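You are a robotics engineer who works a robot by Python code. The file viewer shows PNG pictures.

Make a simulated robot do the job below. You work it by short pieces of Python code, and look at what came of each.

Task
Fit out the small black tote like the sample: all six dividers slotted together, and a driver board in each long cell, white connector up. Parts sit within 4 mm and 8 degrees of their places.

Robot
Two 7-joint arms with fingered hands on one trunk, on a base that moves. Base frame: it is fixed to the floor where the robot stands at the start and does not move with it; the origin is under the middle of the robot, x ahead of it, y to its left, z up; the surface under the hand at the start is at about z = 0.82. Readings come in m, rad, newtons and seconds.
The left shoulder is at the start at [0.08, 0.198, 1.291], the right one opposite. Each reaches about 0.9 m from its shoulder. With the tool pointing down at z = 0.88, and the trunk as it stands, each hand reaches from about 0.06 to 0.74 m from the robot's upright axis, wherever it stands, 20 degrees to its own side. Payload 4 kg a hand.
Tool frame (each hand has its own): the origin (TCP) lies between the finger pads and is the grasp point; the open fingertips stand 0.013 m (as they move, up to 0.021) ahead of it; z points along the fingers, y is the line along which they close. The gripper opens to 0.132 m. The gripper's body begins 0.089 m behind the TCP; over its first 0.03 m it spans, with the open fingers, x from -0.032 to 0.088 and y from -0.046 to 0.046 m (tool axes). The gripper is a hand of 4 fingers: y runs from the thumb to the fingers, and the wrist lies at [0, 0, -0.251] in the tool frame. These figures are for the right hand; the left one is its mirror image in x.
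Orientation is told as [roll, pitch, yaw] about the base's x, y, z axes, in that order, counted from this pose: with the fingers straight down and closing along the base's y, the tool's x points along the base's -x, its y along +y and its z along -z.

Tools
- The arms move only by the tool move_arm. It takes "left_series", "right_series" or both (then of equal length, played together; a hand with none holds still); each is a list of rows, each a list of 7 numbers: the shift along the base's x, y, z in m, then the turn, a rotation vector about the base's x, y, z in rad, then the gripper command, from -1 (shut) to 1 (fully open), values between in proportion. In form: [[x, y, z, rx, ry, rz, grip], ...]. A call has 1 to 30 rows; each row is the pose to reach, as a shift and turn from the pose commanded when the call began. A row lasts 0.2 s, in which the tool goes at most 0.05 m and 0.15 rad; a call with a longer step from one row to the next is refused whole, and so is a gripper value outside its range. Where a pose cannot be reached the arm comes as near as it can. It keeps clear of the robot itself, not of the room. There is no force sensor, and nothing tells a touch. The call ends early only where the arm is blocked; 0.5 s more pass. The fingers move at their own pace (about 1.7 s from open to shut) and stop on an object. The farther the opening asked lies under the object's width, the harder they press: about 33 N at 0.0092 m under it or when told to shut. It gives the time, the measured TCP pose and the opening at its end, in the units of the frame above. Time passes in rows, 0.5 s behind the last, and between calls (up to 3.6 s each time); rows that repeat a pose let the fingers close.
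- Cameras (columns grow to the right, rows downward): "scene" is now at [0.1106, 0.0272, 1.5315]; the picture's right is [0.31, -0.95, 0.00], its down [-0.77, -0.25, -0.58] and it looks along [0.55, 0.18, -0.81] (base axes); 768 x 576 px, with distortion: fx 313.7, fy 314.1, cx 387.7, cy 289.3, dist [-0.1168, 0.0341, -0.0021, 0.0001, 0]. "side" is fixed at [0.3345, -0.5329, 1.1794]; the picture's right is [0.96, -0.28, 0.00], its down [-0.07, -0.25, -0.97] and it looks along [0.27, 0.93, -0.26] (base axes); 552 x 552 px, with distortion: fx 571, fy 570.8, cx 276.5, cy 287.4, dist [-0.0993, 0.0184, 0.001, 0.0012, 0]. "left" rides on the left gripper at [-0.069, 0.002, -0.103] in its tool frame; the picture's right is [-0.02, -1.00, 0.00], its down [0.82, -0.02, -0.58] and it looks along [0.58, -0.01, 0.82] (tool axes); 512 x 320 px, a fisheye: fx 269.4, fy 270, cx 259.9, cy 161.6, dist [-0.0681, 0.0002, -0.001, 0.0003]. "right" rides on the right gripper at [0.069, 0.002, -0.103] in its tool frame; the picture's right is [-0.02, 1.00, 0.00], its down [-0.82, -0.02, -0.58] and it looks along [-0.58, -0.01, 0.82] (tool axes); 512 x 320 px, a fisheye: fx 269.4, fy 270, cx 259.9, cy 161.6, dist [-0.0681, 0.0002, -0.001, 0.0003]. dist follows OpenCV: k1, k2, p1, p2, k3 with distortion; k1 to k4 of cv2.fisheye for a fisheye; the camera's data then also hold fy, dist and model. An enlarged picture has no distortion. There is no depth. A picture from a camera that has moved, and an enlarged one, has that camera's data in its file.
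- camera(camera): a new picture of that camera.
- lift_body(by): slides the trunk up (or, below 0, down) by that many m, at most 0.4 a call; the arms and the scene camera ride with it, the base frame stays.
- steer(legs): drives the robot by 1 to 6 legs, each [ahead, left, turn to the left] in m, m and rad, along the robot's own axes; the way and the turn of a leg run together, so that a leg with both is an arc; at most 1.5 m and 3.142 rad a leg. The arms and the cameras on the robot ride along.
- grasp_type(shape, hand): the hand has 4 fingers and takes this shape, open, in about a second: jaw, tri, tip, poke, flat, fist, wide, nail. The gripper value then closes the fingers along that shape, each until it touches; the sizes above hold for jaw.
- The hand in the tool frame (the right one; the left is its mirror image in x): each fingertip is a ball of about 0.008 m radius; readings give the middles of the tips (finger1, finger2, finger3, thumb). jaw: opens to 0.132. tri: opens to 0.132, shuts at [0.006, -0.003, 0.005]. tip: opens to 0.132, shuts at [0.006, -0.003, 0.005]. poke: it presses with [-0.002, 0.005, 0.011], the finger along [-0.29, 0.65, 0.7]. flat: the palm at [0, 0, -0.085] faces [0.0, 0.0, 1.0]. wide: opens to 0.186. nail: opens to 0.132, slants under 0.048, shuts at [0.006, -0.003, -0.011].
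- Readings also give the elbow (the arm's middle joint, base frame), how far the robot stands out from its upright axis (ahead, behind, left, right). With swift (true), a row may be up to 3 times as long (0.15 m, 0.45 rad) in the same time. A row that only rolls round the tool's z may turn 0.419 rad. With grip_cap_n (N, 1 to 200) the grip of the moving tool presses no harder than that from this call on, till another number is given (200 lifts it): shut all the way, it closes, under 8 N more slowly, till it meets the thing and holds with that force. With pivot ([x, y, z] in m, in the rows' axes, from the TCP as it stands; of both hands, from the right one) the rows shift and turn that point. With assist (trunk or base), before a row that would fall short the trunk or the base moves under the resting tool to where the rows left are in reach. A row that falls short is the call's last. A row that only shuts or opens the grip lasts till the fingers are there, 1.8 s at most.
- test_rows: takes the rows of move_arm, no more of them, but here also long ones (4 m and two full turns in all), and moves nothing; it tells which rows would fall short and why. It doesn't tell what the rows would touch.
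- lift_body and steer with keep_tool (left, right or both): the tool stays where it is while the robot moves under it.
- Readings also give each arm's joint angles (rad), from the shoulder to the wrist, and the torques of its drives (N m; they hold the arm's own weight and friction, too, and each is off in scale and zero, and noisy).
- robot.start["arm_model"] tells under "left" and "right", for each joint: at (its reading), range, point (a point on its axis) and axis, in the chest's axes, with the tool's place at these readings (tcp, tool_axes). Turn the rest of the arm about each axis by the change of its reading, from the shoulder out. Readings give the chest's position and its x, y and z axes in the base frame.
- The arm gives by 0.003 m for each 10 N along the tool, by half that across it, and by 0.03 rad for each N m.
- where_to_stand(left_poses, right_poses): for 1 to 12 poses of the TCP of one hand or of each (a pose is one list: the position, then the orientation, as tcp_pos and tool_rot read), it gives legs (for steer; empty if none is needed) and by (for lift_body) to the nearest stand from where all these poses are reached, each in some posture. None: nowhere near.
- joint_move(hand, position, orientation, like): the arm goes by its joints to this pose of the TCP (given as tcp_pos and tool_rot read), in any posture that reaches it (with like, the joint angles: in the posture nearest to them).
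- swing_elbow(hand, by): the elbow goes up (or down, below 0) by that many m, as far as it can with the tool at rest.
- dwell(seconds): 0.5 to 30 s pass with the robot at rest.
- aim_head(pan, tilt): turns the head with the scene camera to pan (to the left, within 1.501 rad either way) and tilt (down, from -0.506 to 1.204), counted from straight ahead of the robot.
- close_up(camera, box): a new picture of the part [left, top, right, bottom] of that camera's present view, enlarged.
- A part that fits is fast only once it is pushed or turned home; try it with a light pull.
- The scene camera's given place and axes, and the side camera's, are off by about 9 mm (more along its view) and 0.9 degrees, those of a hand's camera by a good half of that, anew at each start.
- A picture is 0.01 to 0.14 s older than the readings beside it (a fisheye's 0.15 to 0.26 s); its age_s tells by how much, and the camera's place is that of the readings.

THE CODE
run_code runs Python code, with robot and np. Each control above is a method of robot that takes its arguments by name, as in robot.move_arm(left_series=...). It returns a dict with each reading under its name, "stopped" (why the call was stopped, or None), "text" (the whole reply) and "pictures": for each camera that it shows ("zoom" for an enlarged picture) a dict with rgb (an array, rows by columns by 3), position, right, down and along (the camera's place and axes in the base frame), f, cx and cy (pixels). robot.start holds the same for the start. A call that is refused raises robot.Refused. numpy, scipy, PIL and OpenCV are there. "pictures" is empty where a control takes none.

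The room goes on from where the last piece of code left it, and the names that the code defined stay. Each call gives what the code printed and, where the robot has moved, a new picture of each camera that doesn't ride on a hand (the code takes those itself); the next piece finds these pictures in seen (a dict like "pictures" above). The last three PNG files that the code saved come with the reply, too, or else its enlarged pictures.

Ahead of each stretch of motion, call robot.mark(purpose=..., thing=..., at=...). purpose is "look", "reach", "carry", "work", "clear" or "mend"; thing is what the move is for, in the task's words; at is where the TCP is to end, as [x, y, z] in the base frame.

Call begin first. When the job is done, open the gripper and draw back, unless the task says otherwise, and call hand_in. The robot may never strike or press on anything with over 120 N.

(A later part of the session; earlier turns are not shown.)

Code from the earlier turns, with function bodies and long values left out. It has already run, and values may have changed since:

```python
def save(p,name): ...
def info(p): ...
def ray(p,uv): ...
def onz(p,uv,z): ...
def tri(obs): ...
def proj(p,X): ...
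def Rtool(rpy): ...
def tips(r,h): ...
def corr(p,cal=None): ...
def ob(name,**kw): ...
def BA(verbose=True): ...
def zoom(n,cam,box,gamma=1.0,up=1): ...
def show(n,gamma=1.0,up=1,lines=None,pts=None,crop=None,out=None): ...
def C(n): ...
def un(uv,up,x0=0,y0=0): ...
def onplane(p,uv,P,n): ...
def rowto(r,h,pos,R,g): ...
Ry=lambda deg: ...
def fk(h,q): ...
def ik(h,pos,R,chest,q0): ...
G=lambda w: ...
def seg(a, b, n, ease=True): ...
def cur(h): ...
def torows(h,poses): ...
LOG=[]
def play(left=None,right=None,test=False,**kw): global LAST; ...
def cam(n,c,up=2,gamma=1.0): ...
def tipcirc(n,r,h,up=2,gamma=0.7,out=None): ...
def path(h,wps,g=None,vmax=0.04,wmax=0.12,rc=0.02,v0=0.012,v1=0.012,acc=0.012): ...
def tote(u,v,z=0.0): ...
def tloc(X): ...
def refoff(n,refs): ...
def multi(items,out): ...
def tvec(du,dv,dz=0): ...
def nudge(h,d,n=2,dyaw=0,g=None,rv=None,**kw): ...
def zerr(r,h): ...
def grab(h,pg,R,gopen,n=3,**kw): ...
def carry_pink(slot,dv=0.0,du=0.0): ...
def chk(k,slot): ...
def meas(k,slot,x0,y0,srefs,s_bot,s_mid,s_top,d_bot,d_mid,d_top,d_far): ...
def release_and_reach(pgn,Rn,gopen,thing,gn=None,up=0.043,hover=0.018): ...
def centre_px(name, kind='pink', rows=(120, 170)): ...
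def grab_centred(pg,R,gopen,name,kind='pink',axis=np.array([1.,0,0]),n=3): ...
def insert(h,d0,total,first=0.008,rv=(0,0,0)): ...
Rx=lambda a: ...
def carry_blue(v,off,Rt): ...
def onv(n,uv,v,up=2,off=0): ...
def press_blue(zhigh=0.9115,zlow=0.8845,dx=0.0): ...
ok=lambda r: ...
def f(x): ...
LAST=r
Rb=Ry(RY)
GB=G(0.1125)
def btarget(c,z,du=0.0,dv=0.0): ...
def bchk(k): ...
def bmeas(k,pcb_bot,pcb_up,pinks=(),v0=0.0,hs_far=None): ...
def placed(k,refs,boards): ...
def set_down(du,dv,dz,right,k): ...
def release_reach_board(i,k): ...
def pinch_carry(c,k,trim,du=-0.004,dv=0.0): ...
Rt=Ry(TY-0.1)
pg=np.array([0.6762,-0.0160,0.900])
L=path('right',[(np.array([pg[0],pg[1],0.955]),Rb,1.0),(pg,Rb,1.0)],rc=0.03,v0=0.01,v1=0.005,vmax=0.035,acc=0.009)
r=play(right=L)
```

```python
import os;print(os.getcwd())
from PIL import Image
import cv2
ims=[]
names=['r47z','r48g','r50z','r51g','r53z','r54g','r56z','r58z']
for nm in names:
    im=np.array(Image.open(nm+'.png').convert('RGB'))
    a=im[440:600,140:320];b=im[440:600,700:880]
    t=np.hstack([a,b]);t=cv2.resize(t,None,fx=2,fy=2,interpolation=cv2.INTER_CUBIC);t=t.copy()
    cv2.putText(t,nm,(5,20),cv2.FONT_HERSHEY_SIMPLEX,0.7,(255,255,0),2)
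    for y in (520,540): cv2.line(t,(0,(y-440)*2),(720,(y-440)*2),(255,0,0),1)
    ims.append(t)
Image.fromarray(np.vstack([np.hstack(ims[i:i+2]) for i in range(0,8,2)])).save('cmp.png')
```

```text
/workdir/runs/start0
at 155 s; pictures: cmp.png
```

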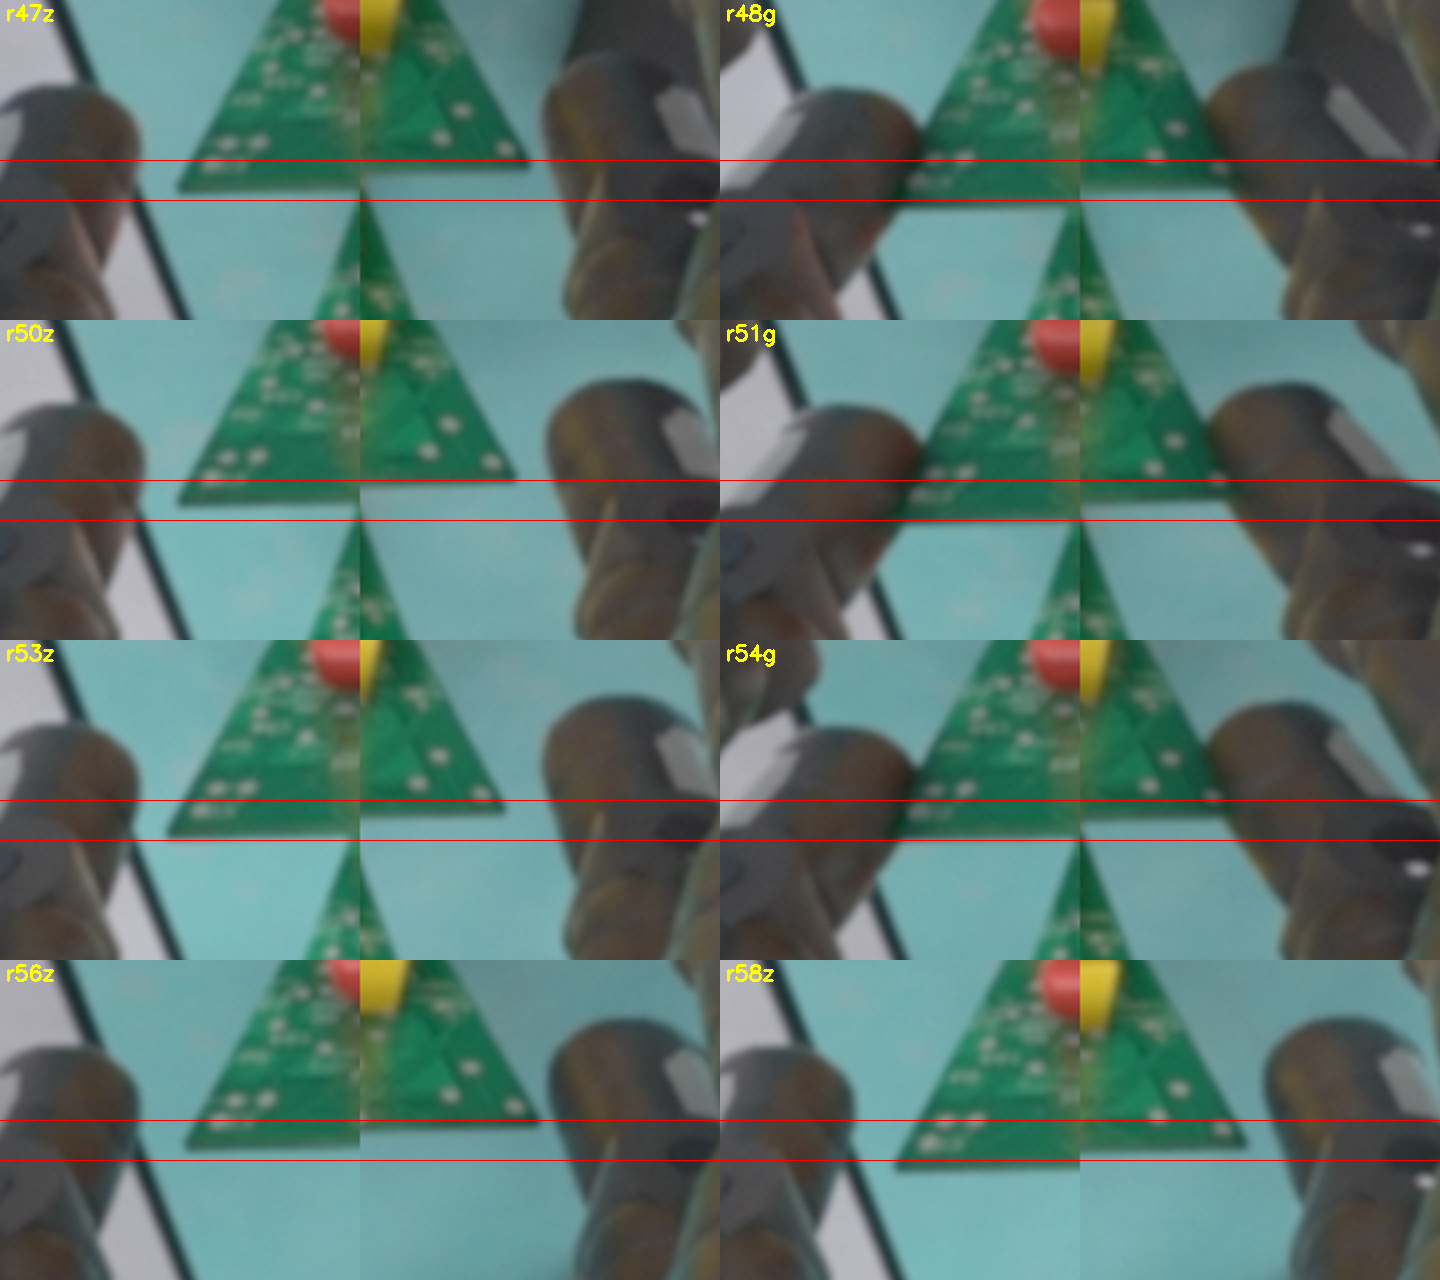

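```python
def edge_row(nm):
    im=np.array(Image.open(nm+'.png').convert('RGB')).astype(float)[480:580,270:290].mean(1)
    m=(im[:,1]-im[:,2]>8)&(im[:,0]<70)
    return 480+np.where(m)[0].max()
print([(n,edge_row(n)) for n in ['r48g','r51g','r54g','r57g','r58z']])
assert edge_row('r57g')<520 and 532<edge_row('r54g')<550
pg=cur('right')[0]
r=play(right=[(pg,Rb,GB),(pg,Rb,GB)])
zoom('r59g','right',[90,90,430,260],up=2,gamma=0.7)
e=edge_row('r59g');print('edge',e)
if 532<e<553:
    tg=btarget(0,0.958,-0.003,0.0003);robot.mark(purpose='carry',thing='driver board',at=[float(tg[0]),float(tg[1]),0.9])
    L=path('right',[(np.array([pg[0],pg[1],0.992]),Rb),(np.array([tg[0],tg[1],0.992]),Rt),(tg,Rt)],rc=0.025,v0=0.005,v1=0.006,vmax=0.03,acc=0.008)
    r=play(right=L);zoom('d_59','side',[225,300,350,425],up=2,gamma=0.7);zoom('r59z','right',[90,60,430,260],up=2,gamma=0.7)
```

```text
[('r48g', np.int64(542)), ('r51g', np.int64(539)), ('r54g', np.int64(537)), ('r57g', np.int64(502)), ('r58z', np.int64(542))]
right tcp [0.6734, -0.016, 0.9017] rot [-0.001, 0.0, 0.025] err mm [-2.8  0.   1.7] mrad [-1.  -0.   0.6] open 0.1064 
  tips [[0.0176, 0.0634, 0.0058], [-0.0182, 0.0662, 0.0043], [-0.0176, -0.0627, 0.0056], [0.0178, -0.0642, 0.0061]] 
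  q [-0.347, 0.272, 1.056, 0.356, 0.702, -2.073, -0.543] tq [-0.26, 13.11, 14.76, 6.1, -0.3, 0.01, -0.27]
t 156.7 stopped None chest [0.1013, 0.0011, 1.3221] pics []
edge 579
at 157 s; pictures: scene, side, r59g.png
```

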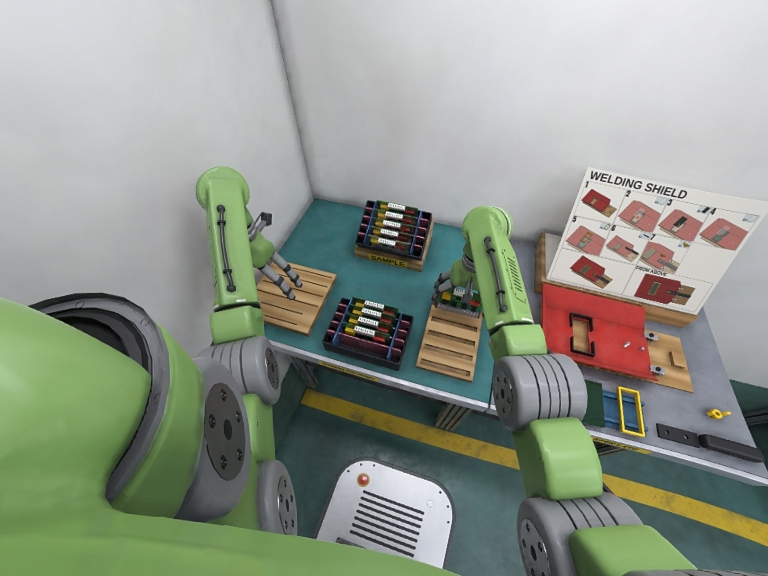

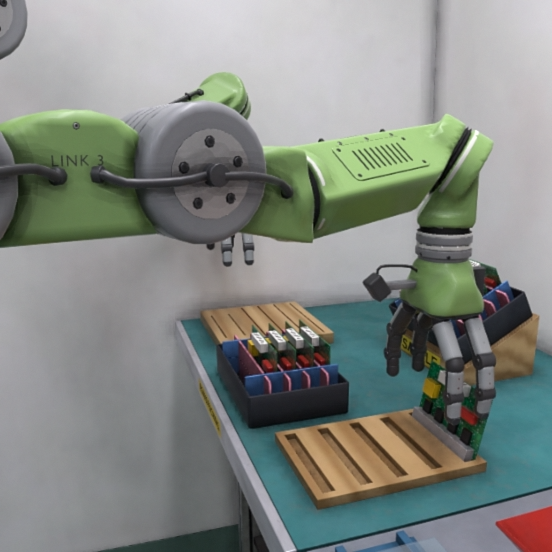

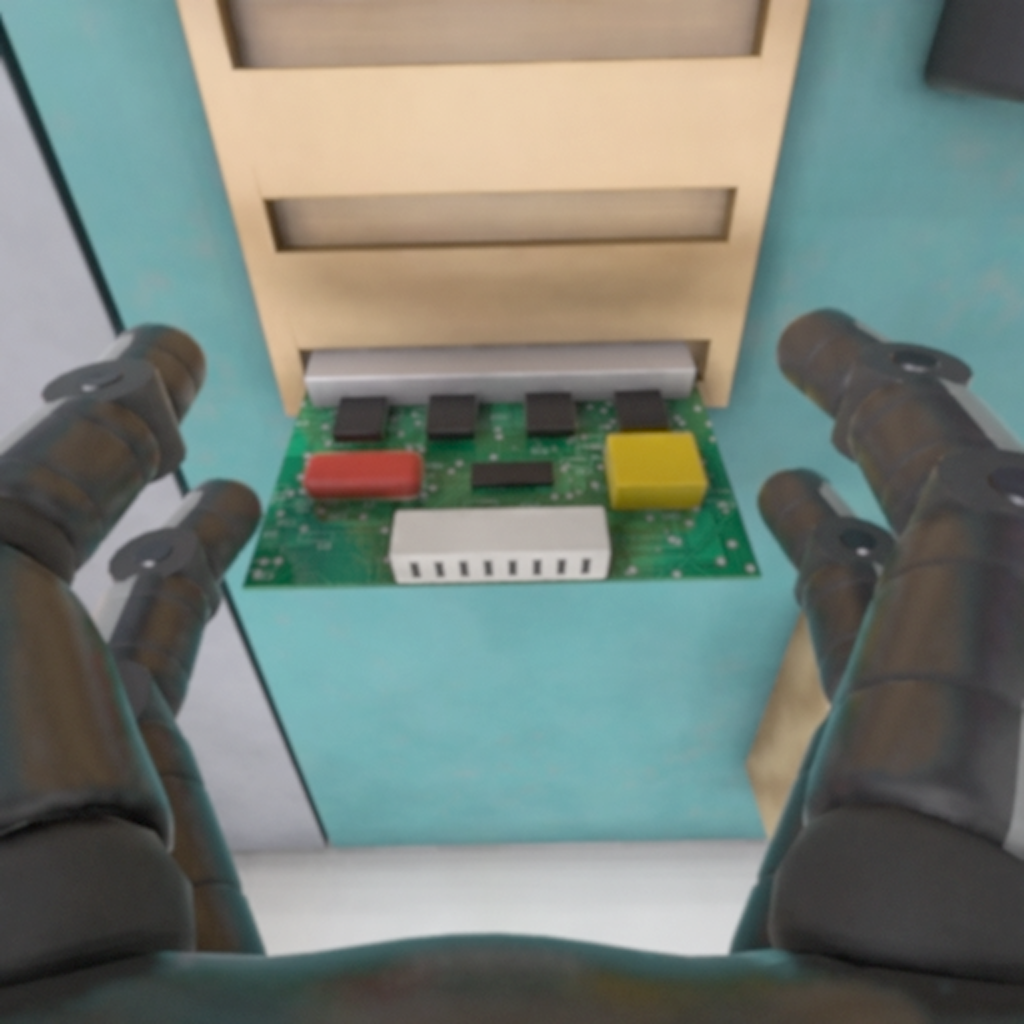

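```python
zoom('rk_side2','side',[400,345,520,480],up=2,gamma=0.7)
zoom('rk_scene2','scene',[420,270,500,330],up=2,gamma=0.7)
zoom('r59w','right',[130,130,250,220],up=2,gamma=0.6)
```

```text
at 157 s; pictures: rk_side2.png, rk_scene2.png, r59w.png
```

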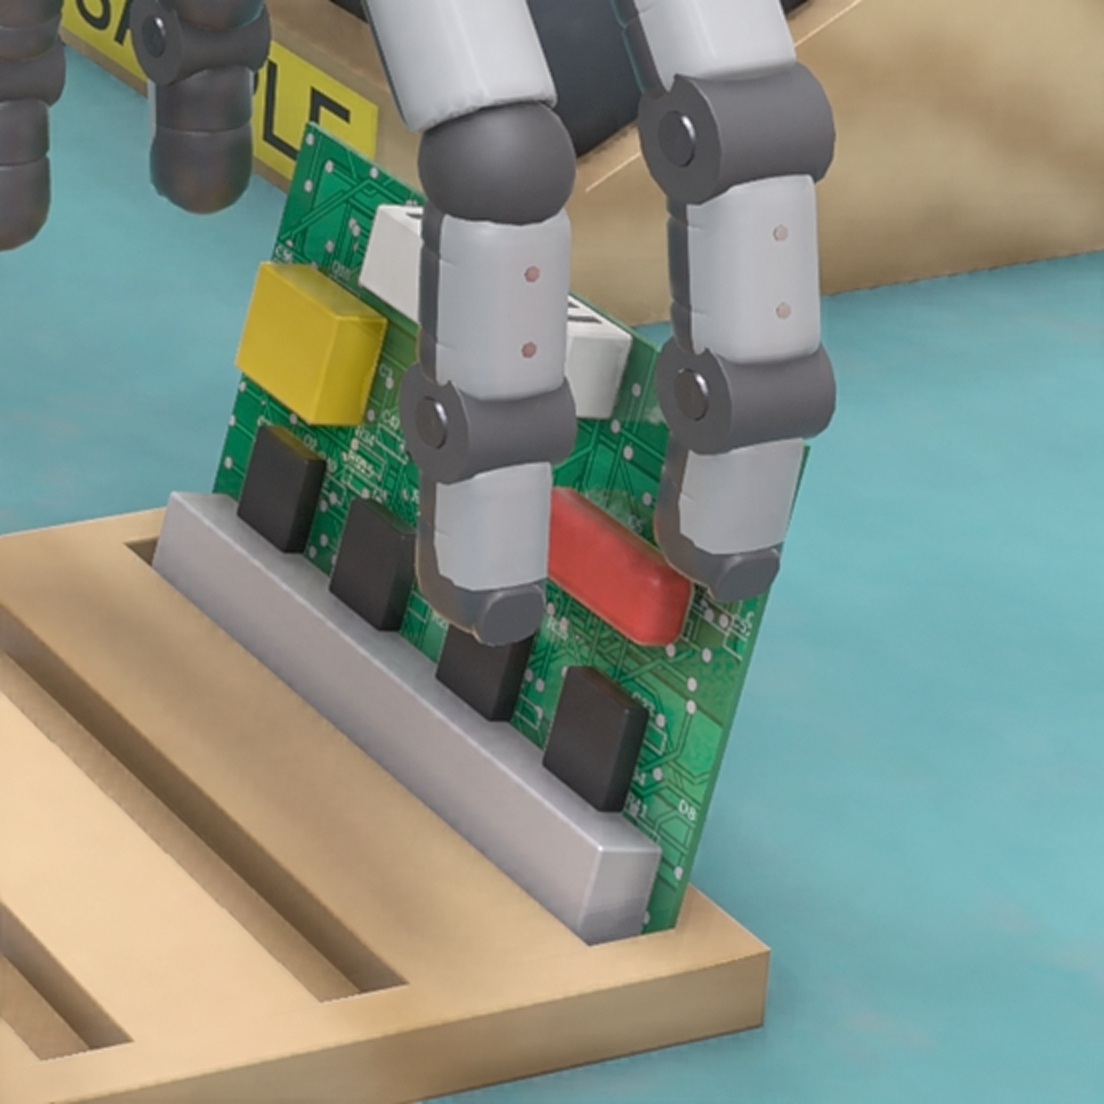

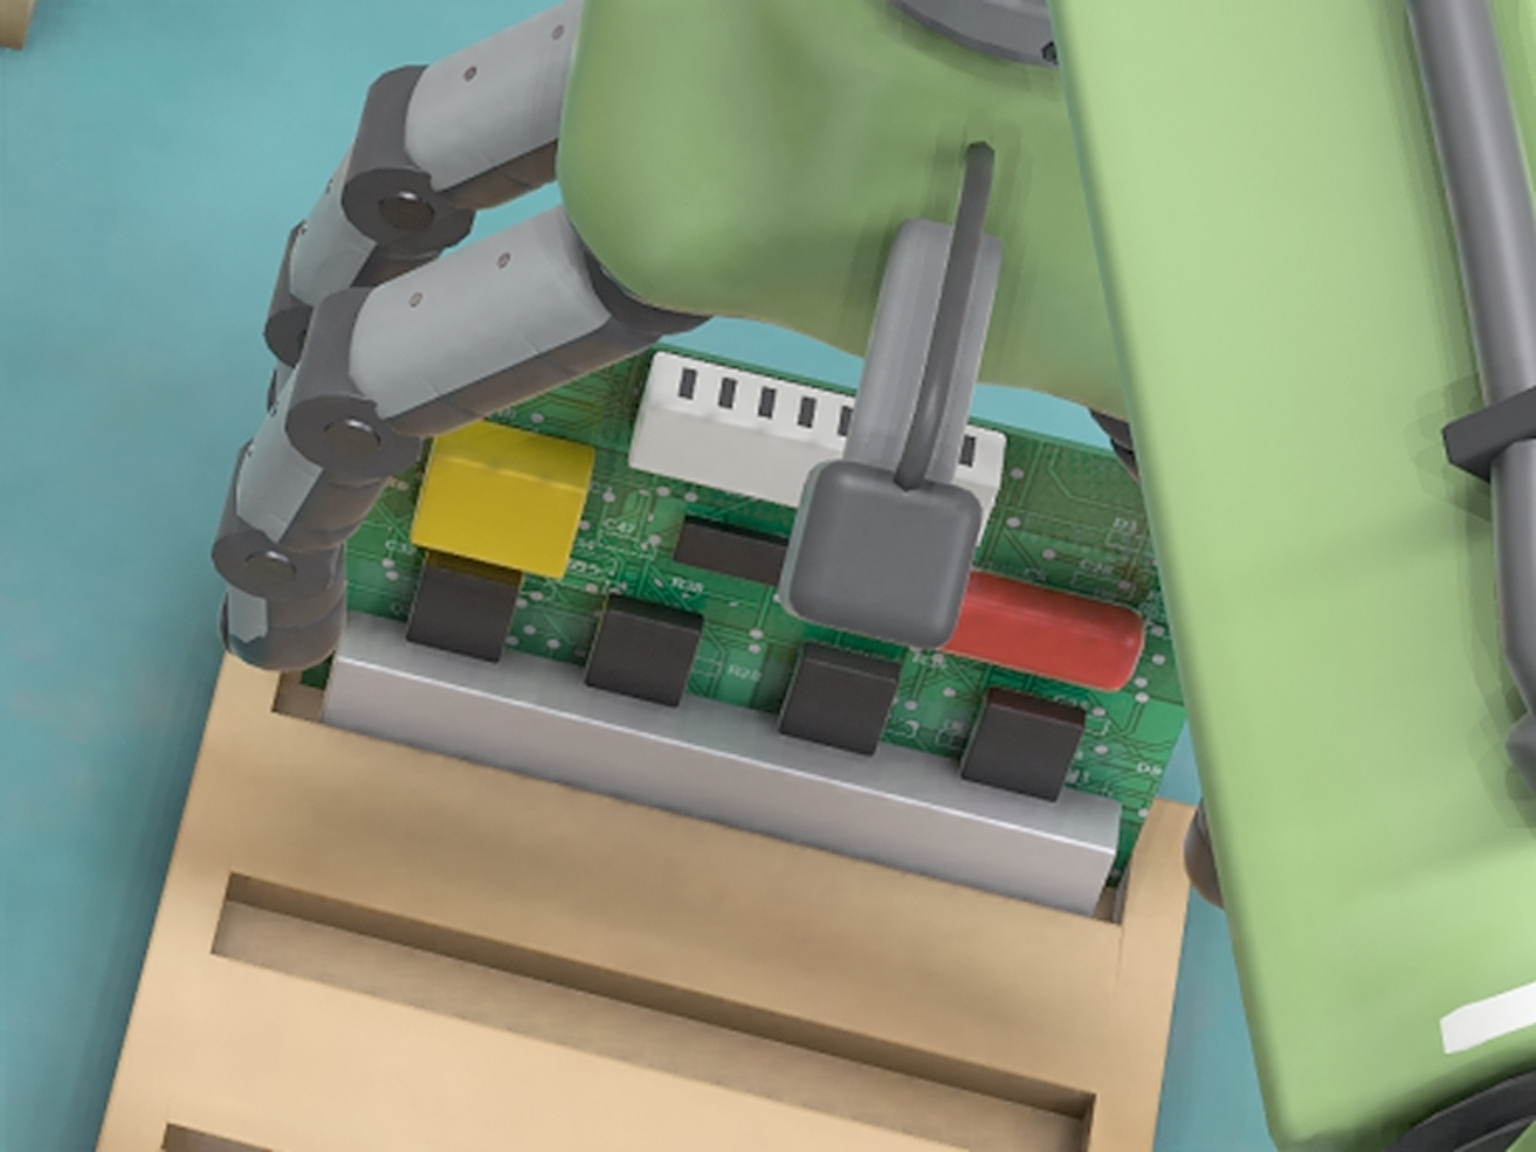

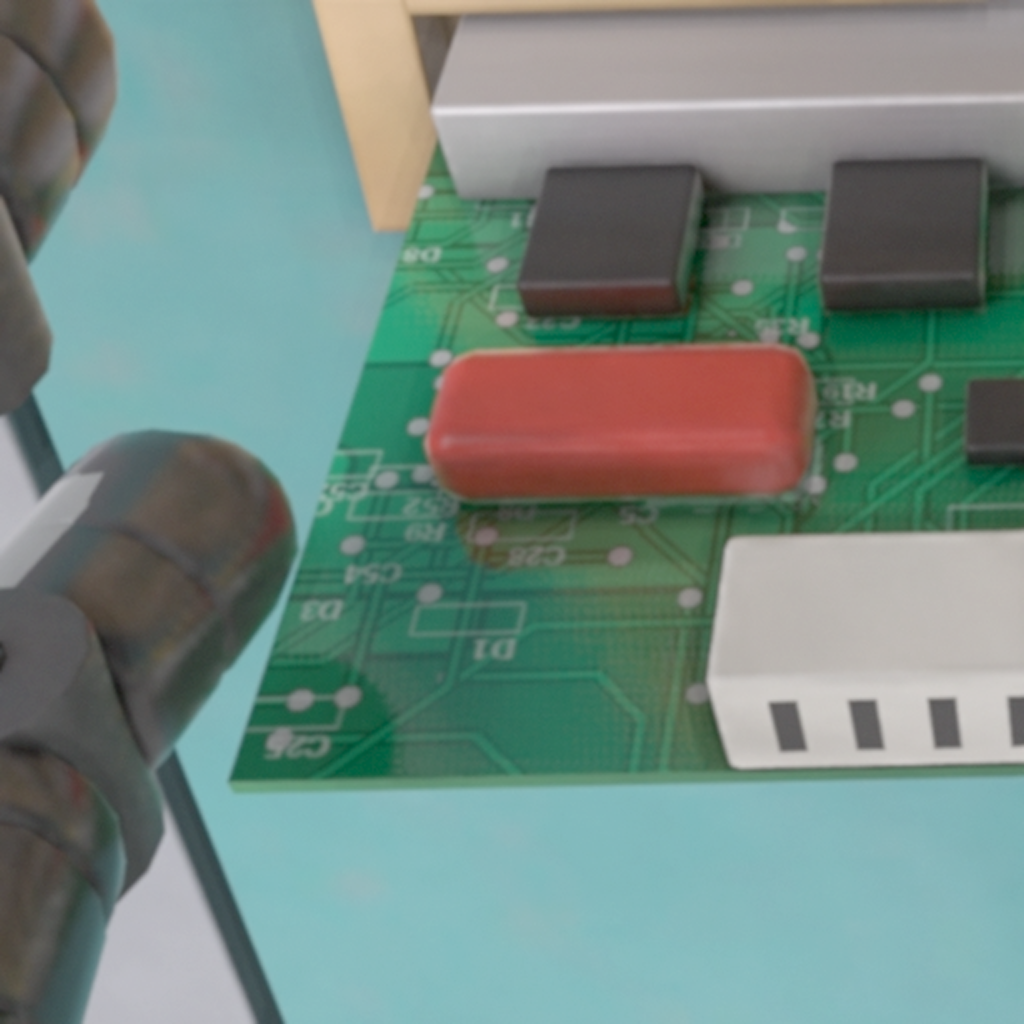

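```python
for r_,c_ in LOG[-22:]:
    print(r_['t'],'cmd',c_['right'][0].round(4),round(c_['right'][2],3),'tcp',r_['right_tcp_pos'],'open',r_['right_opening'],'far tips',r_['right_fingertips'][1],r_['right_fingertips'][2])
def gray(n): return cv2.cvtColor(np.array(Image.open(n+'.png').convert('RGB')),cv2.COLOR_RGB2GRAY).astype(np.float32)
def shift(a,b,box):
    A=gray(a);B=gray(b);x0,y0,x1,y1=box
    T=A[y0:y1,x0:x1];S=B[max(0,y0-25):y1+25,x0-25:x1+25]
    m=cv2.matchTemplate(cv2.resize(S,None,fx=4,fy=4,interpolation=cv2.INTER_CUBIC),cv2.resize(T,None,fx=4,fy=4,interpolation=cv2.INTER_CUBIC),cv2.TM_CCOEFF_NORMED)
    j,i=np.unravel_index(m.argmax(),m.shape);return (i/4-25,j/4-(y0-max(0,y0-25)),round(float(m.max()),2))
for a,b in [('r47z','r48g'),('r50z','r51g'),('r53z','r54g'),('r56z','r57g'),('r58z','r59g')]:
    print(a,b,'bg',shift(a,b,(230,170,330,275)),shift(a,b,(680,160,780,265)),'conn',shift(a,b,(385,470,620,545)))
```

```text
103.8 cmd [0.5846 0.1869 0.8998] 0.705 tcp [0.5831, 0.1879, 0.8995] open 0.1132 far tips [-0.018, 0.0657, 0.0048] [-0.0189, -0.0647, 0.0051]
104.8 cmd [0.5846 0.1869 0.8998] 1.0 tcp [0.5837, 0.1879, 0.9] open 0.1319 far tips [-0.018, 0.0669, 0.0079] [-0.0185, -0.0673, 0.0082]
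107.5 cmd [ 0.5499 -0.0197  0.9   ] 1.0 tcp [0.5479, -0.02, 0.9013] open 0.132 far tips [-0.018, 0.0744, 0.0058] [-0.0174, -0.0744, 0.0047]
110.4 cmd [ 0.5499 -0.0187  0.9   ] 0.705 tcp [0.5481, -0.0187, 0.9003] open 0.1139 far tips [-0.0173, 0.0654, 0.0052] [-0.0182, -0.0662, 0.0052]
113.5 cmd [0.5539 0.186  0.958 ] 0.705 tcp [0.5516, 0.1858, 0.9576] open 0.1133 far tips [-0.0173, 0.0654, 0.0052] [-0.0187, -0.0652, 0.0045]
115.7 cmd [0.5599 0.1865 0.8998] 0.705 tcp [0.5581, 0.187, 0.8999] open 0.1134 far tips [-0.0172, 0.0645, 0.0042] [-0.0187, -0.0652, 0.0045]
117.2 cmd [0.5599 0.1865 0.8998] 1.0 tcp [0.5585, 0.1868, 0.8997] open 0.1317 far tips [-0.0183, 0.0696, 0.0079] [-0.0175, -0.068, 0.0076]
119.8 cmd [ 0.5921 -0.0179  0.9   ] 1.0 tcp [0.5915, -0.0184, 0.9008] open 0.1316 far tips [-0.0182, 0.0741, 0.0051] [-0.0181, -0.0732, 0.006]
122.3 cmd [ 0.5921 -0.0179  0.9   ] 0.705 tcp [0.5915, -0.0181, 0.9009] open 0.1138 far tips [-0.0174, 0.0662, 0.0045] [-0.0178, -0.066, 0.005]
125.6 cmd [0.5284 0.1857 0.958 ] 0.705 tcp [0.5271, 0.1854, 0.9576] open 0.1135 far tips [-0.0178, 0.0658, 0.0049] [-0.0176, -0.0655, 0.004]
128.5 cmd [0.5342 0.1862 0.8998] 0.705 tcp [0.531, 0.1854, 0.9002] open 0.1138 far tips [-0.0179, 0.0672, 0.0044] [-0.0183, -0.0653, 0.0052]
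130.0 cmd [0.5342 0.1862 0.8998] 1.0 tcp [0.5308, 0.1853, 0.8997] open 0.1316 far tips [-0.0179, 0.0689, 0.0063] [-0.0185, -0.0694, 0.0079]
132.9 cmd [ 0.6343 -0.0169  0.9   ] 1.0 tcp [0.6318, -0.0152, 0.9009] open 0.1321 far tips [-0.0178, 0.0733, 0.0057] [-0.0179, -0.0747, 0.0054]
134.7 cmd [ 0.6359 -0.018   0.9   ] 0.705 tcp [0.633, -0.0172, 0.9008] open 0.1077 far tips [-0.0183, 0.0654, 0.004] [-0.0182, -0.0662, 0.004]
138.2 cmd [0.5032 0.1855 0.958 ] 0.705 tcp [0.5001, 0.1861, 0.9576] open 0.1132 far tips [-0.0184, 0.0652, 0.0053] [-0.0173, -0.0659, 0.0055]
141.1 cmd [0.508  0.1856 0.8998] 0.705 tcp [0.5065, 0.1852, 0.9017] open 0.1138 far tips [-0.0178, 0.0664, 0.0058] [-0.0181, -0.0655, 0.0049]
143.2 cmd [0.508  0.1856 0.8998] 1.0 tcp [0.5061, 0.1853, 0.9012] open 0.1317 far tips [-0.0189, 0.0738, 0.0054] [-0.0183, -0.0738, 0.0059]
146.3 cmd [ 0.6783 -0.017   0.9   ] 1.0 tcp [0.6771, -0.0175, 0.9016] open 0.1317 far tips [-0.0189, 0.0738, 0.0054] [-0.0183, -0.0738, 0.0059]
148.4 cmd [ 0.6783 -0.017   0.9   ] 0.705 tcp [0.6777, -0.0182, 0.8995] open 0.1099 far tips [-0.0181, 0.0651, 0.0046] [-0.0184, -0.0644, 0.005]
152.1 cmd [0.477 0.185 0.958] 0.705 tcp [0.4739, 0.1837, 0.9581] open 0.1099 far tips [-0.0181, 0.0651, 0.0046] [-0.0184, -0.0644, 0.005]
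155.0 cmd [ 0.6762 -0.016   0.9   ] 1.0 tcp [0.6735, -0.0157, 0.902] open 0.1317 far tips [-0.0182, 0.0737, 0.0048] [-0.0183, -0.0734, 0.0058]
156.7 cmd [ 0.6762 -0.016   0.9   ] 0.705 tcp [0.6734, -0.016, 0.9017] open 0.1064 far tips [-0.0182, 0.0662, 0.0043] [-0.0176, -0.0627, 0.0056]
r47z r48g bg (np.float64(-6.25), np.float64(4.0), 0.98) (np.float64(-4.25), np.float64(4.0), 0.98) conn (np.float64(-5.75), np.float64(8.75), 0.99)
r50z r51g bg (np.float64(-3.25), np.float64(2.5), 0.99) (np.float64(4.0), np.float64(2.0), 0.98) conn (np.float64(-1.75), np.float64(8.75), 0.98)
r53z r54g bg (np.float64(3.25), np.float64(-3.25), 0.99) (np.float64(9.25), np.float64(-3.5), 0.97) conn (np.float64(2.75), np.float64(1.0), 0.99)
r56z r57g bg (np.float64(-2.25), np.float64(-1.25), 0.99) (np.float64(0.75), np.float64(-1.5), 0.99) conn (np.float64(-3.25), np.float64(-25.0), 0.73)
r58z r59g bg (np.float64(-1.0), np.float64(-2.0), 0.99) (np.float64(0.5), np.float64(-2.5), 0.99) conn (np.float64(-2.75), np.float64(25.0), 0.07)
at 157 s; pictures: none, as the robot has not moved
```

```python
cref=C('r58z')
def rel(uv1,uv2,L):
    o,d1=ray(cref,un(uv1,2));o,d2=ray(cref,un(uv2,2));d1=d1/-d1[2];d2=d2/-d2[2];t=L/np.linalg.norm(d1-d2);return (d1+d2)/2*t
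pre={'r47z':((228.5,535.5),(785.5,524)),'r50z':((229,533),(778.5,520.5)),'r53z':((223.5,538.5),(773.5,526.5)),'r56z':((232.5,535),(790.5,522)),'r58z':((227,545.5),(784,533))}
for a,b in [('r47z','r48g'),('r50z','r51g'),('r53z','r54g'),('r56z','r57g'),('r58z','r59g')]:
    s1=shift(a,b,(230,170,330,275));s2=shift(a,b,(680,160,780,265))
    u1=np.array([275,228.]);u2=np.array([730,215.])
    e0=rel(*pre[a],0.1203)
    # slot corner separation from depth (rack top 72 mm under the board top)
    t=rel(u1,u2,1.0);W=(e0[2]-0.072)/t[2]
    dh=rel(u1,u2,W)-rel(u1+s1[:2],u2+s2[:2],W)
    print(a,'edge rel cam mm',(e0*1000).round(1),'hand moved',(dh*1000).round(1),'-> upright edge at pinch',((e0-dh)*1000).round(1),'W',round(W,4))
print('now',(rel((245,587),(761,575),0.1203)*1000).round(1))
for a,b in [('r47z','r48g'),('r50z','r51g'),('r53z','r54g')]:
    s1=shift(a,b,(375,480,440,545));s2=shift(a,b,(570,470,635,540));l1=shift(a,b,(290,410,360,475));l2=shift(a,b,(660,395,725,480))
    print(b,s1,s2,l1,l2)
```

```text
r47z edge rel cam mm [  88.9   -0.2 -102.1] hand moved [-0.7  1.4 -1.4] -> upright edge at pinch [  89.6   -1.6 -100.7] W 0.1217
r50z edge rel cam mm [  89.6   -1.  -103.9] hand moved [ 0.2 -0.1 -3.1] -> upright edge at pinch [  89.4   -0.8 -100.8] W 0.1229
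r53z edge rel cam mm [  90.5   -2.1 -103.1] hand moved [ 1.3 -1.7 -1.8] -> upright edge at pinch [  89.2   -0.4 -101.3] W 0.1223
r56z edge rel cam mm [  88.5    0.7 -102.1] hand moved [ 0.6  0.2 -0.9] -> upright edge at pinch [  87.9    0.5 -101.2] W 0.1217
r58z edge rel cam mm [  90.6   -0.6 -100.9] hand moved [ 0.6  0.1 -0.2] -> upright edge at pinch [  89.9   -0.6 -100.7] W 0.1209
now [ 105.7   -1.2 -103.3]
r48g (np.float64(-6.5), np.float64(8.25), 0.99) (np.float64(-4.75), np.float64(9.0), 0.99) (np.float64(-5.25), np.float64(7.25), 0.98) (np.float64(-3.25), np.float64(7.75), 0.99)
r51g (np.float64(-3.75), np.float64(8.5), 0.99) (np.float64(0.0), np.float64(8.75), 0.99) (np.float64(-4.25), np.float64(7.0), 0.99) (np.float64(1.75), np.float64(7.5), 0.99)
r54g (np.float64(1.25), np.float64(0.75), 1.0) (np.float64(4.0), np.float64(1.0), 1.0) (np.float64(0.0), np.float64(0.0), 0.99) (np.float64(4.75), np.float64(0.75), 0.99)
at 157 s; pictures: none, as the robot has not moved
```

```python
print(LAST['text'])
zoom('r60a','right',[90,90,430,260],up=2,gamma=0.7)
print(shift('r59g','r60a',(230,170,330,275)),shift('r59g','r60a',(680,160,780,265)),shift('r59g','r60a',(385,500,620,590)))
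```

```text
t: 156.7
left_tcp_pos: [0.5284, 0.4283, 0.9829]
left_tool_rot: [0.001, -0.001, 0.014]
left_opening: 0.1318
left_shape: jaw
left_fingertips: [[-0.018, 0.0734, 0.0052], [0.0179, 0.0745, 0.0046], [0.0176, -0.0749, 0.0056], [-0.0182, -0.0737, 0.0044]]
left_joint angles: [0.583, -0.302, 1.581, 0.698, 1.068, -2.606, 2.07]
left_joint torques: [0.58, 9.46, 12.84, 6.08, 0.12, 0.02, -0.01]
left_elbow: [0.2798, 0.2641, 1.1493]
right_tcp_pos: [0.6734, -0.016, 0.9017]
right_tool_rot: [-0.001, 0.0, 0.025]
right_opening: 0.1064
right_shape: jaw
right_fingertips: [[0.0176, 0.0634, 0.0058], [-0.0182, 0.0662, 0.0043], [-0.0176, -0.0627, 0.0056], [0.0178, -0.0642, 0.0061]]
right_joint angles: [-0.347, 0.272, 1.056, 0.356, 0.702, -2.073, -0.543]
right_joint torques: [-0.26, 13.11, 14.76, 6.1, -0.3, 0.01, -0.27]
right_elbow: [0.3854, -0.1238, 1.1522]
right joints allow a turn about the tool's z of: [3.491, -2.618]
trunk travel left (down, up): [-0.733, 0.107]
robot x, y, heading: [0.0937, -0.0, -0.0]
stands out: [0.635, 0.275, 0.511, 0.284]
chest position: [0.1013, 0.0011, 1.3221]
chest axes: [[1.0, 0.0017, -0.0025], [-0.0017, 1.0, -0.0008], [0.0025, 0.0008, 1.0]]
head pan, tilt: [0.318, 0.944]
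(np.float64(0.0), np.float64(0.0), 1.0) (np.float64(0.0), np.float64(0.0), 1.0) (np.float64(0.0), np.float64(0.0), 1.0)
at 157 s; pictures: r60a.png
```

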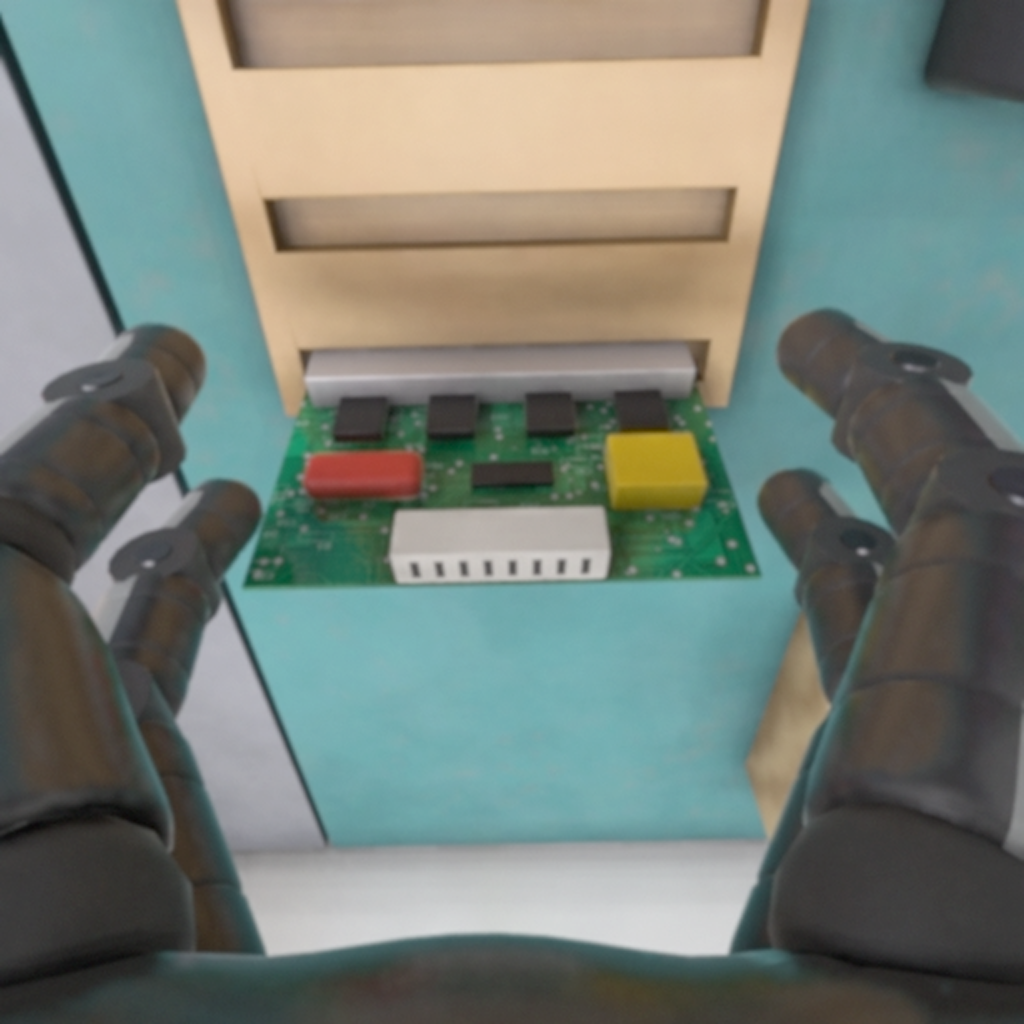

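```python
p=cur('right')[0];pg=p+tvec(0.0157,0.0,-0.0015)
robot.mark(purpose='mend',thing='driver board',at=[float(v) for v in pg])
L=[(p,Rb,1.0),(p,Rb,1.0)]+[(p+(pg-p)*f,Rb,1.0) for f in (0.2,0.55,0.85,1.0)]
r=play(right=L)
```

```text
right tcp [0.6918, -0.0151, 0.8986] rot [-0.001, 0.0, 0.025] err mm [-0.1  0.6  0.1] mrad [-1.  -0.   0.6] open 0.1316 
  tips [[0.0186, 0.0737, 0.0061], [-0.0179, 0.0735, 0.0051], [-0.0182, -0.0749, 0.0062], [0.018, -0.0742, 0.0049]] 
  q [-0.34, 0.372, 0.962, 0.325, 0.681, -2.037, -0.572] tq [0.98, 13.47, 14.71, 6.21, -0.38, 0.04, -0.26]
t 158.8 stopped None chest [0.1014, 0.0015, 1.3221] pics []
at 159 s; pictures: scene, side
```

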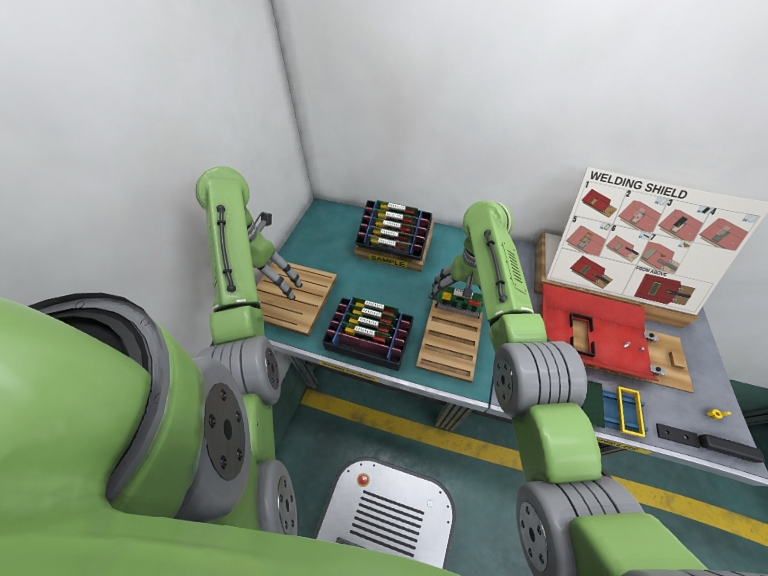

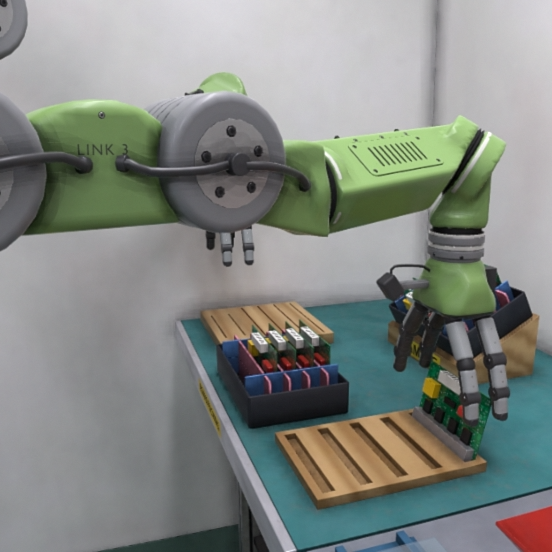

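```python
zoom('r60z','right',[90,90,430,260],up=2,gamma=0.7)
im=np.array(Image.open('r60z.png').convert('RGB'))
t=np.hstack([im[460:580,150:310],im[460:580,710:870]]);Image.fromarray(cv2.resize(t,None,fx=4,fy=4,interpolation=cv2.INTER_CUBIC)).save('cmp.png')
zoom('rk_side3','side',[400,345,520,480],up=2,gamma=0.7)
```

```text
at 159 s; pictures: r60z.png, cmp.png, rk_side3.png
```

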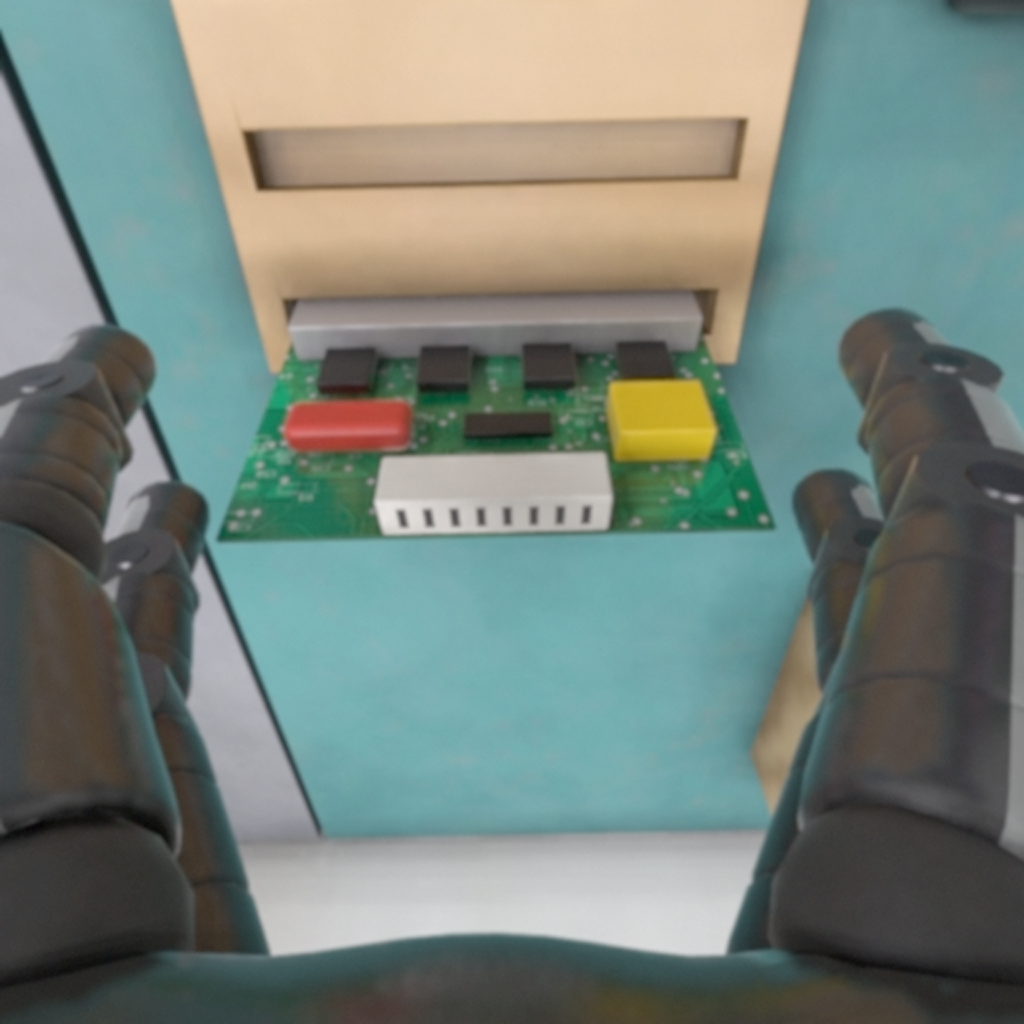

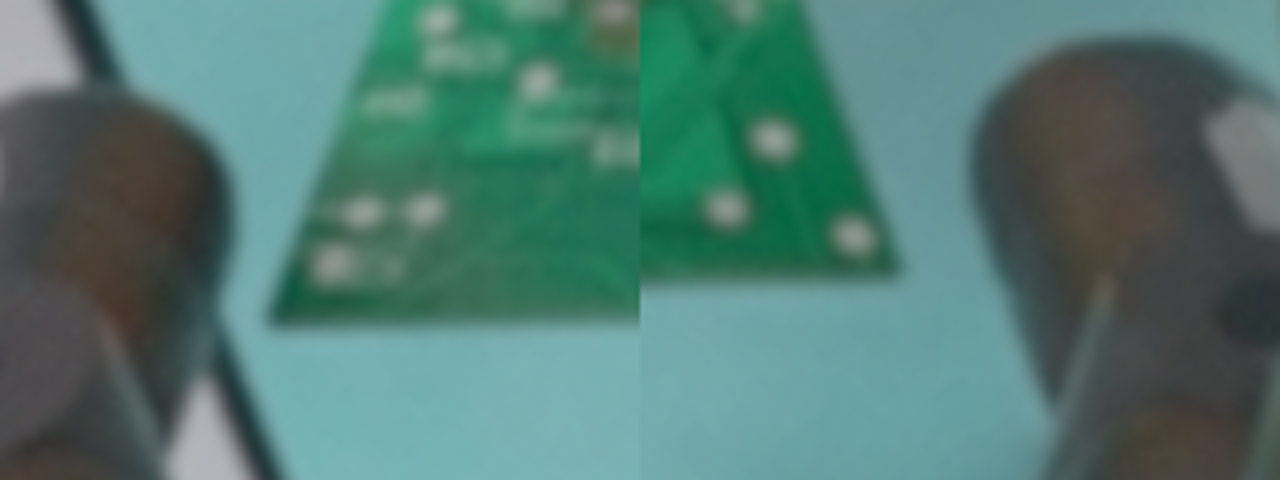

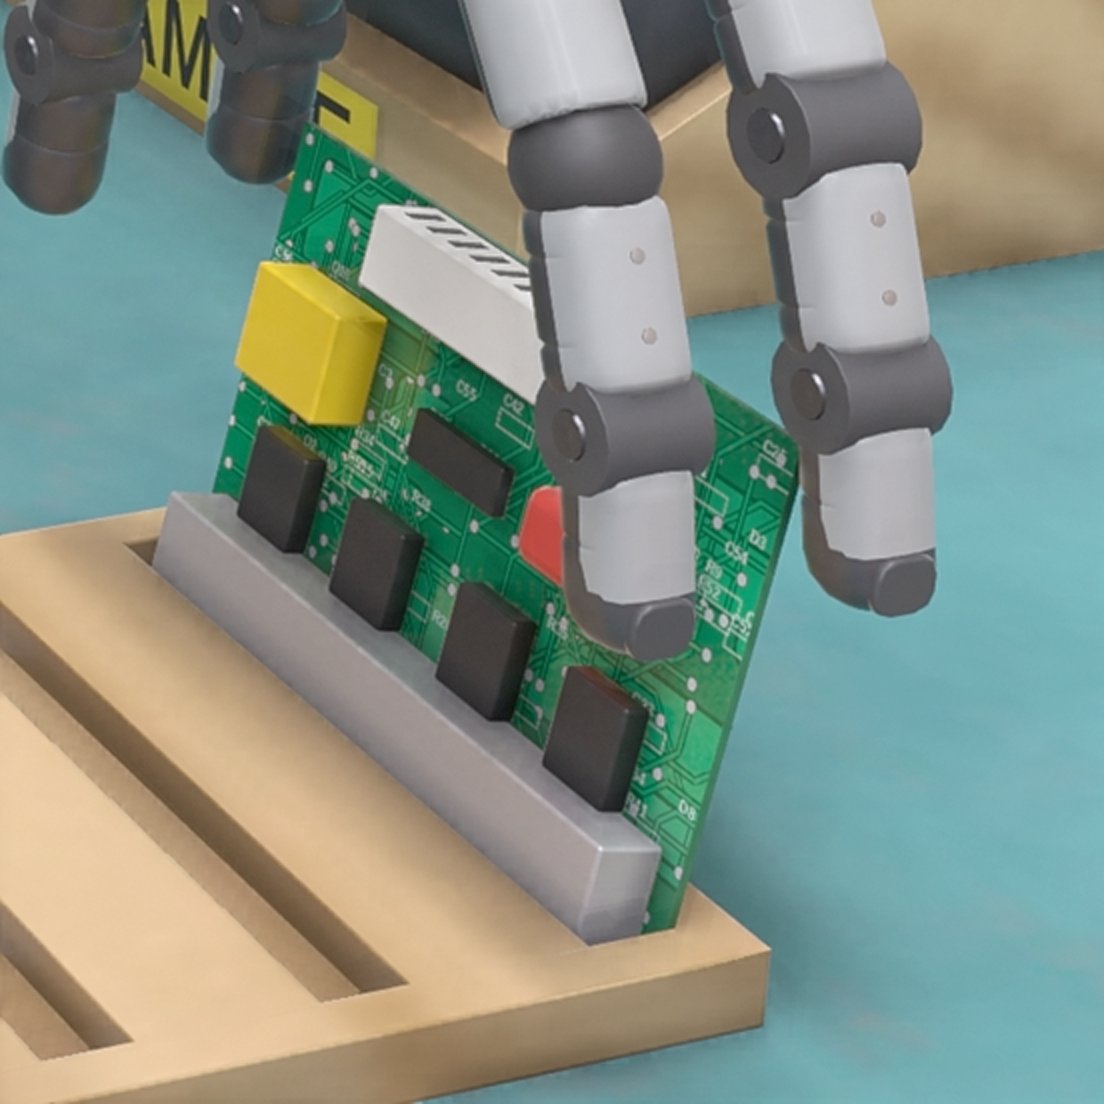

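```python
e=rel((217,541.5),(776.2,529),0.1203)*1000;print(e.round(1))
def ony(nm,uv,y):
    o,d=ray(C(nm),un(uv,2));return o+d*(y-o[1])/d[1]
for nm,a,b in [('rk_side',(748,449),(706,928)),('rk_side2',(808,447),(675,928))]:
    A=ony(nm,a,-0.0755);B=ony(nm,b,-0.0755);print(nm,A,B,np.degrees(np.arctan2(A[0]-B[0],A[2]-B[2])))
print('back face at tip height',e[0]-(108+e[2])*np.tan(np.radians(11.5)))
```

```text
[  89.5   -2.5 -101. ]
rk_side [ 0.6976 -0.0755  0.9027] [ 0.6982 -0.0755  0.8297] -0.48352654888388963
rk_side2 [ 0.7138 -0.0755  0.9006] [ 0.6999 -0.0755  0.8292] 11.043719153428222
back face at tip height 88.08748946832863
at 159 s; pictures: none, as the robot has not moved
```

```python
import linecache,re
fn=set_down.__code__.co_filename;print(fn)
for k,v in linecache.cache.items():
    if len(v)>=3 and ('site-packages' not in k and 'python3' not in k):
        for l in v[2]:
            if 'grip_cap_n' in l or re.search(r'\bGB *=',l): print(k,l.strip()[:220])
```

```text
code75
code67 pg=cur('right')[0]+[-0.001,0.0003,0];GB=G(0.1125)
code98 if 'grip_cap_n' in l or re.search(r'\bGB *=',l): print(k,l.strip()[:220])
at 159 s; pictures: none, as the robot has not moved
```

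```python
p=cur('right')[0];pg=p+np.array([-0.0004,-0.0011,0.0])
r=play(right=[(pg,Rb,1.0)])
```

```text
right tcp [0.6905, -0.0158, 0.8986] rot [-0.003, 0.0, 0.025] err mm [-1.   1.   0.1] mrad [-3.  -0.1  0.6] open 0.1316 
  tips [[0.0186, 0.0737, 0.0061], [-0.0179, 0.0735, 0.0051], [-0.0182, -0.0749, 0.0062], [0.018, -0.0742, 0.0049]] 
  q [-0.339, 0.367, 0.969, 0.328, 0.682, -2.04, -0.572] tq [0.48, 13.61, 14.42, 6.67, -0.27, 0.02, -0.18]
t 159.3 stopped None chest [0.1014, 0.0015, 1.3221] pics []
at 159 s; pictures: scene, side
```

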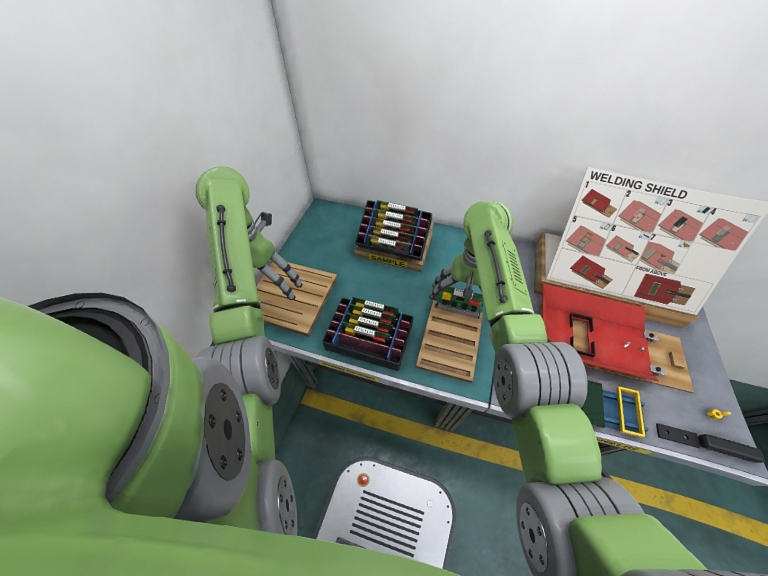

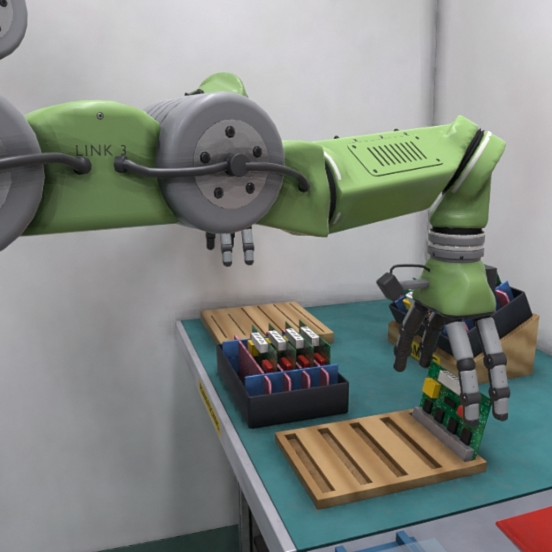

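```python
zoom('r61z','right',[90,90,430,260],up=2,gamma=0.7)
s1=shift('r60z','r61z',(212,500,290,552));s2=shift('r60z','r61z',(700,480,785,540));print(s1,s2)
e=rel(np.array((217,541.5))+s1[:2],np.array((776.2,529))+s2[:2],0.1203)*1000;print(e.round(1),'at tip',e[0]-(108+e[2])*np.tan(np.radians(11.5)))
```

```text
(np.float64(2.0), np.float64(-1.5), 1.0) (np.float64(2.0), np.float64(-2.0), 1.0)
[  89.2   -2.1 -101.3] at tip 87.82164882015884
at 159 s; pictures: r61z.png
```

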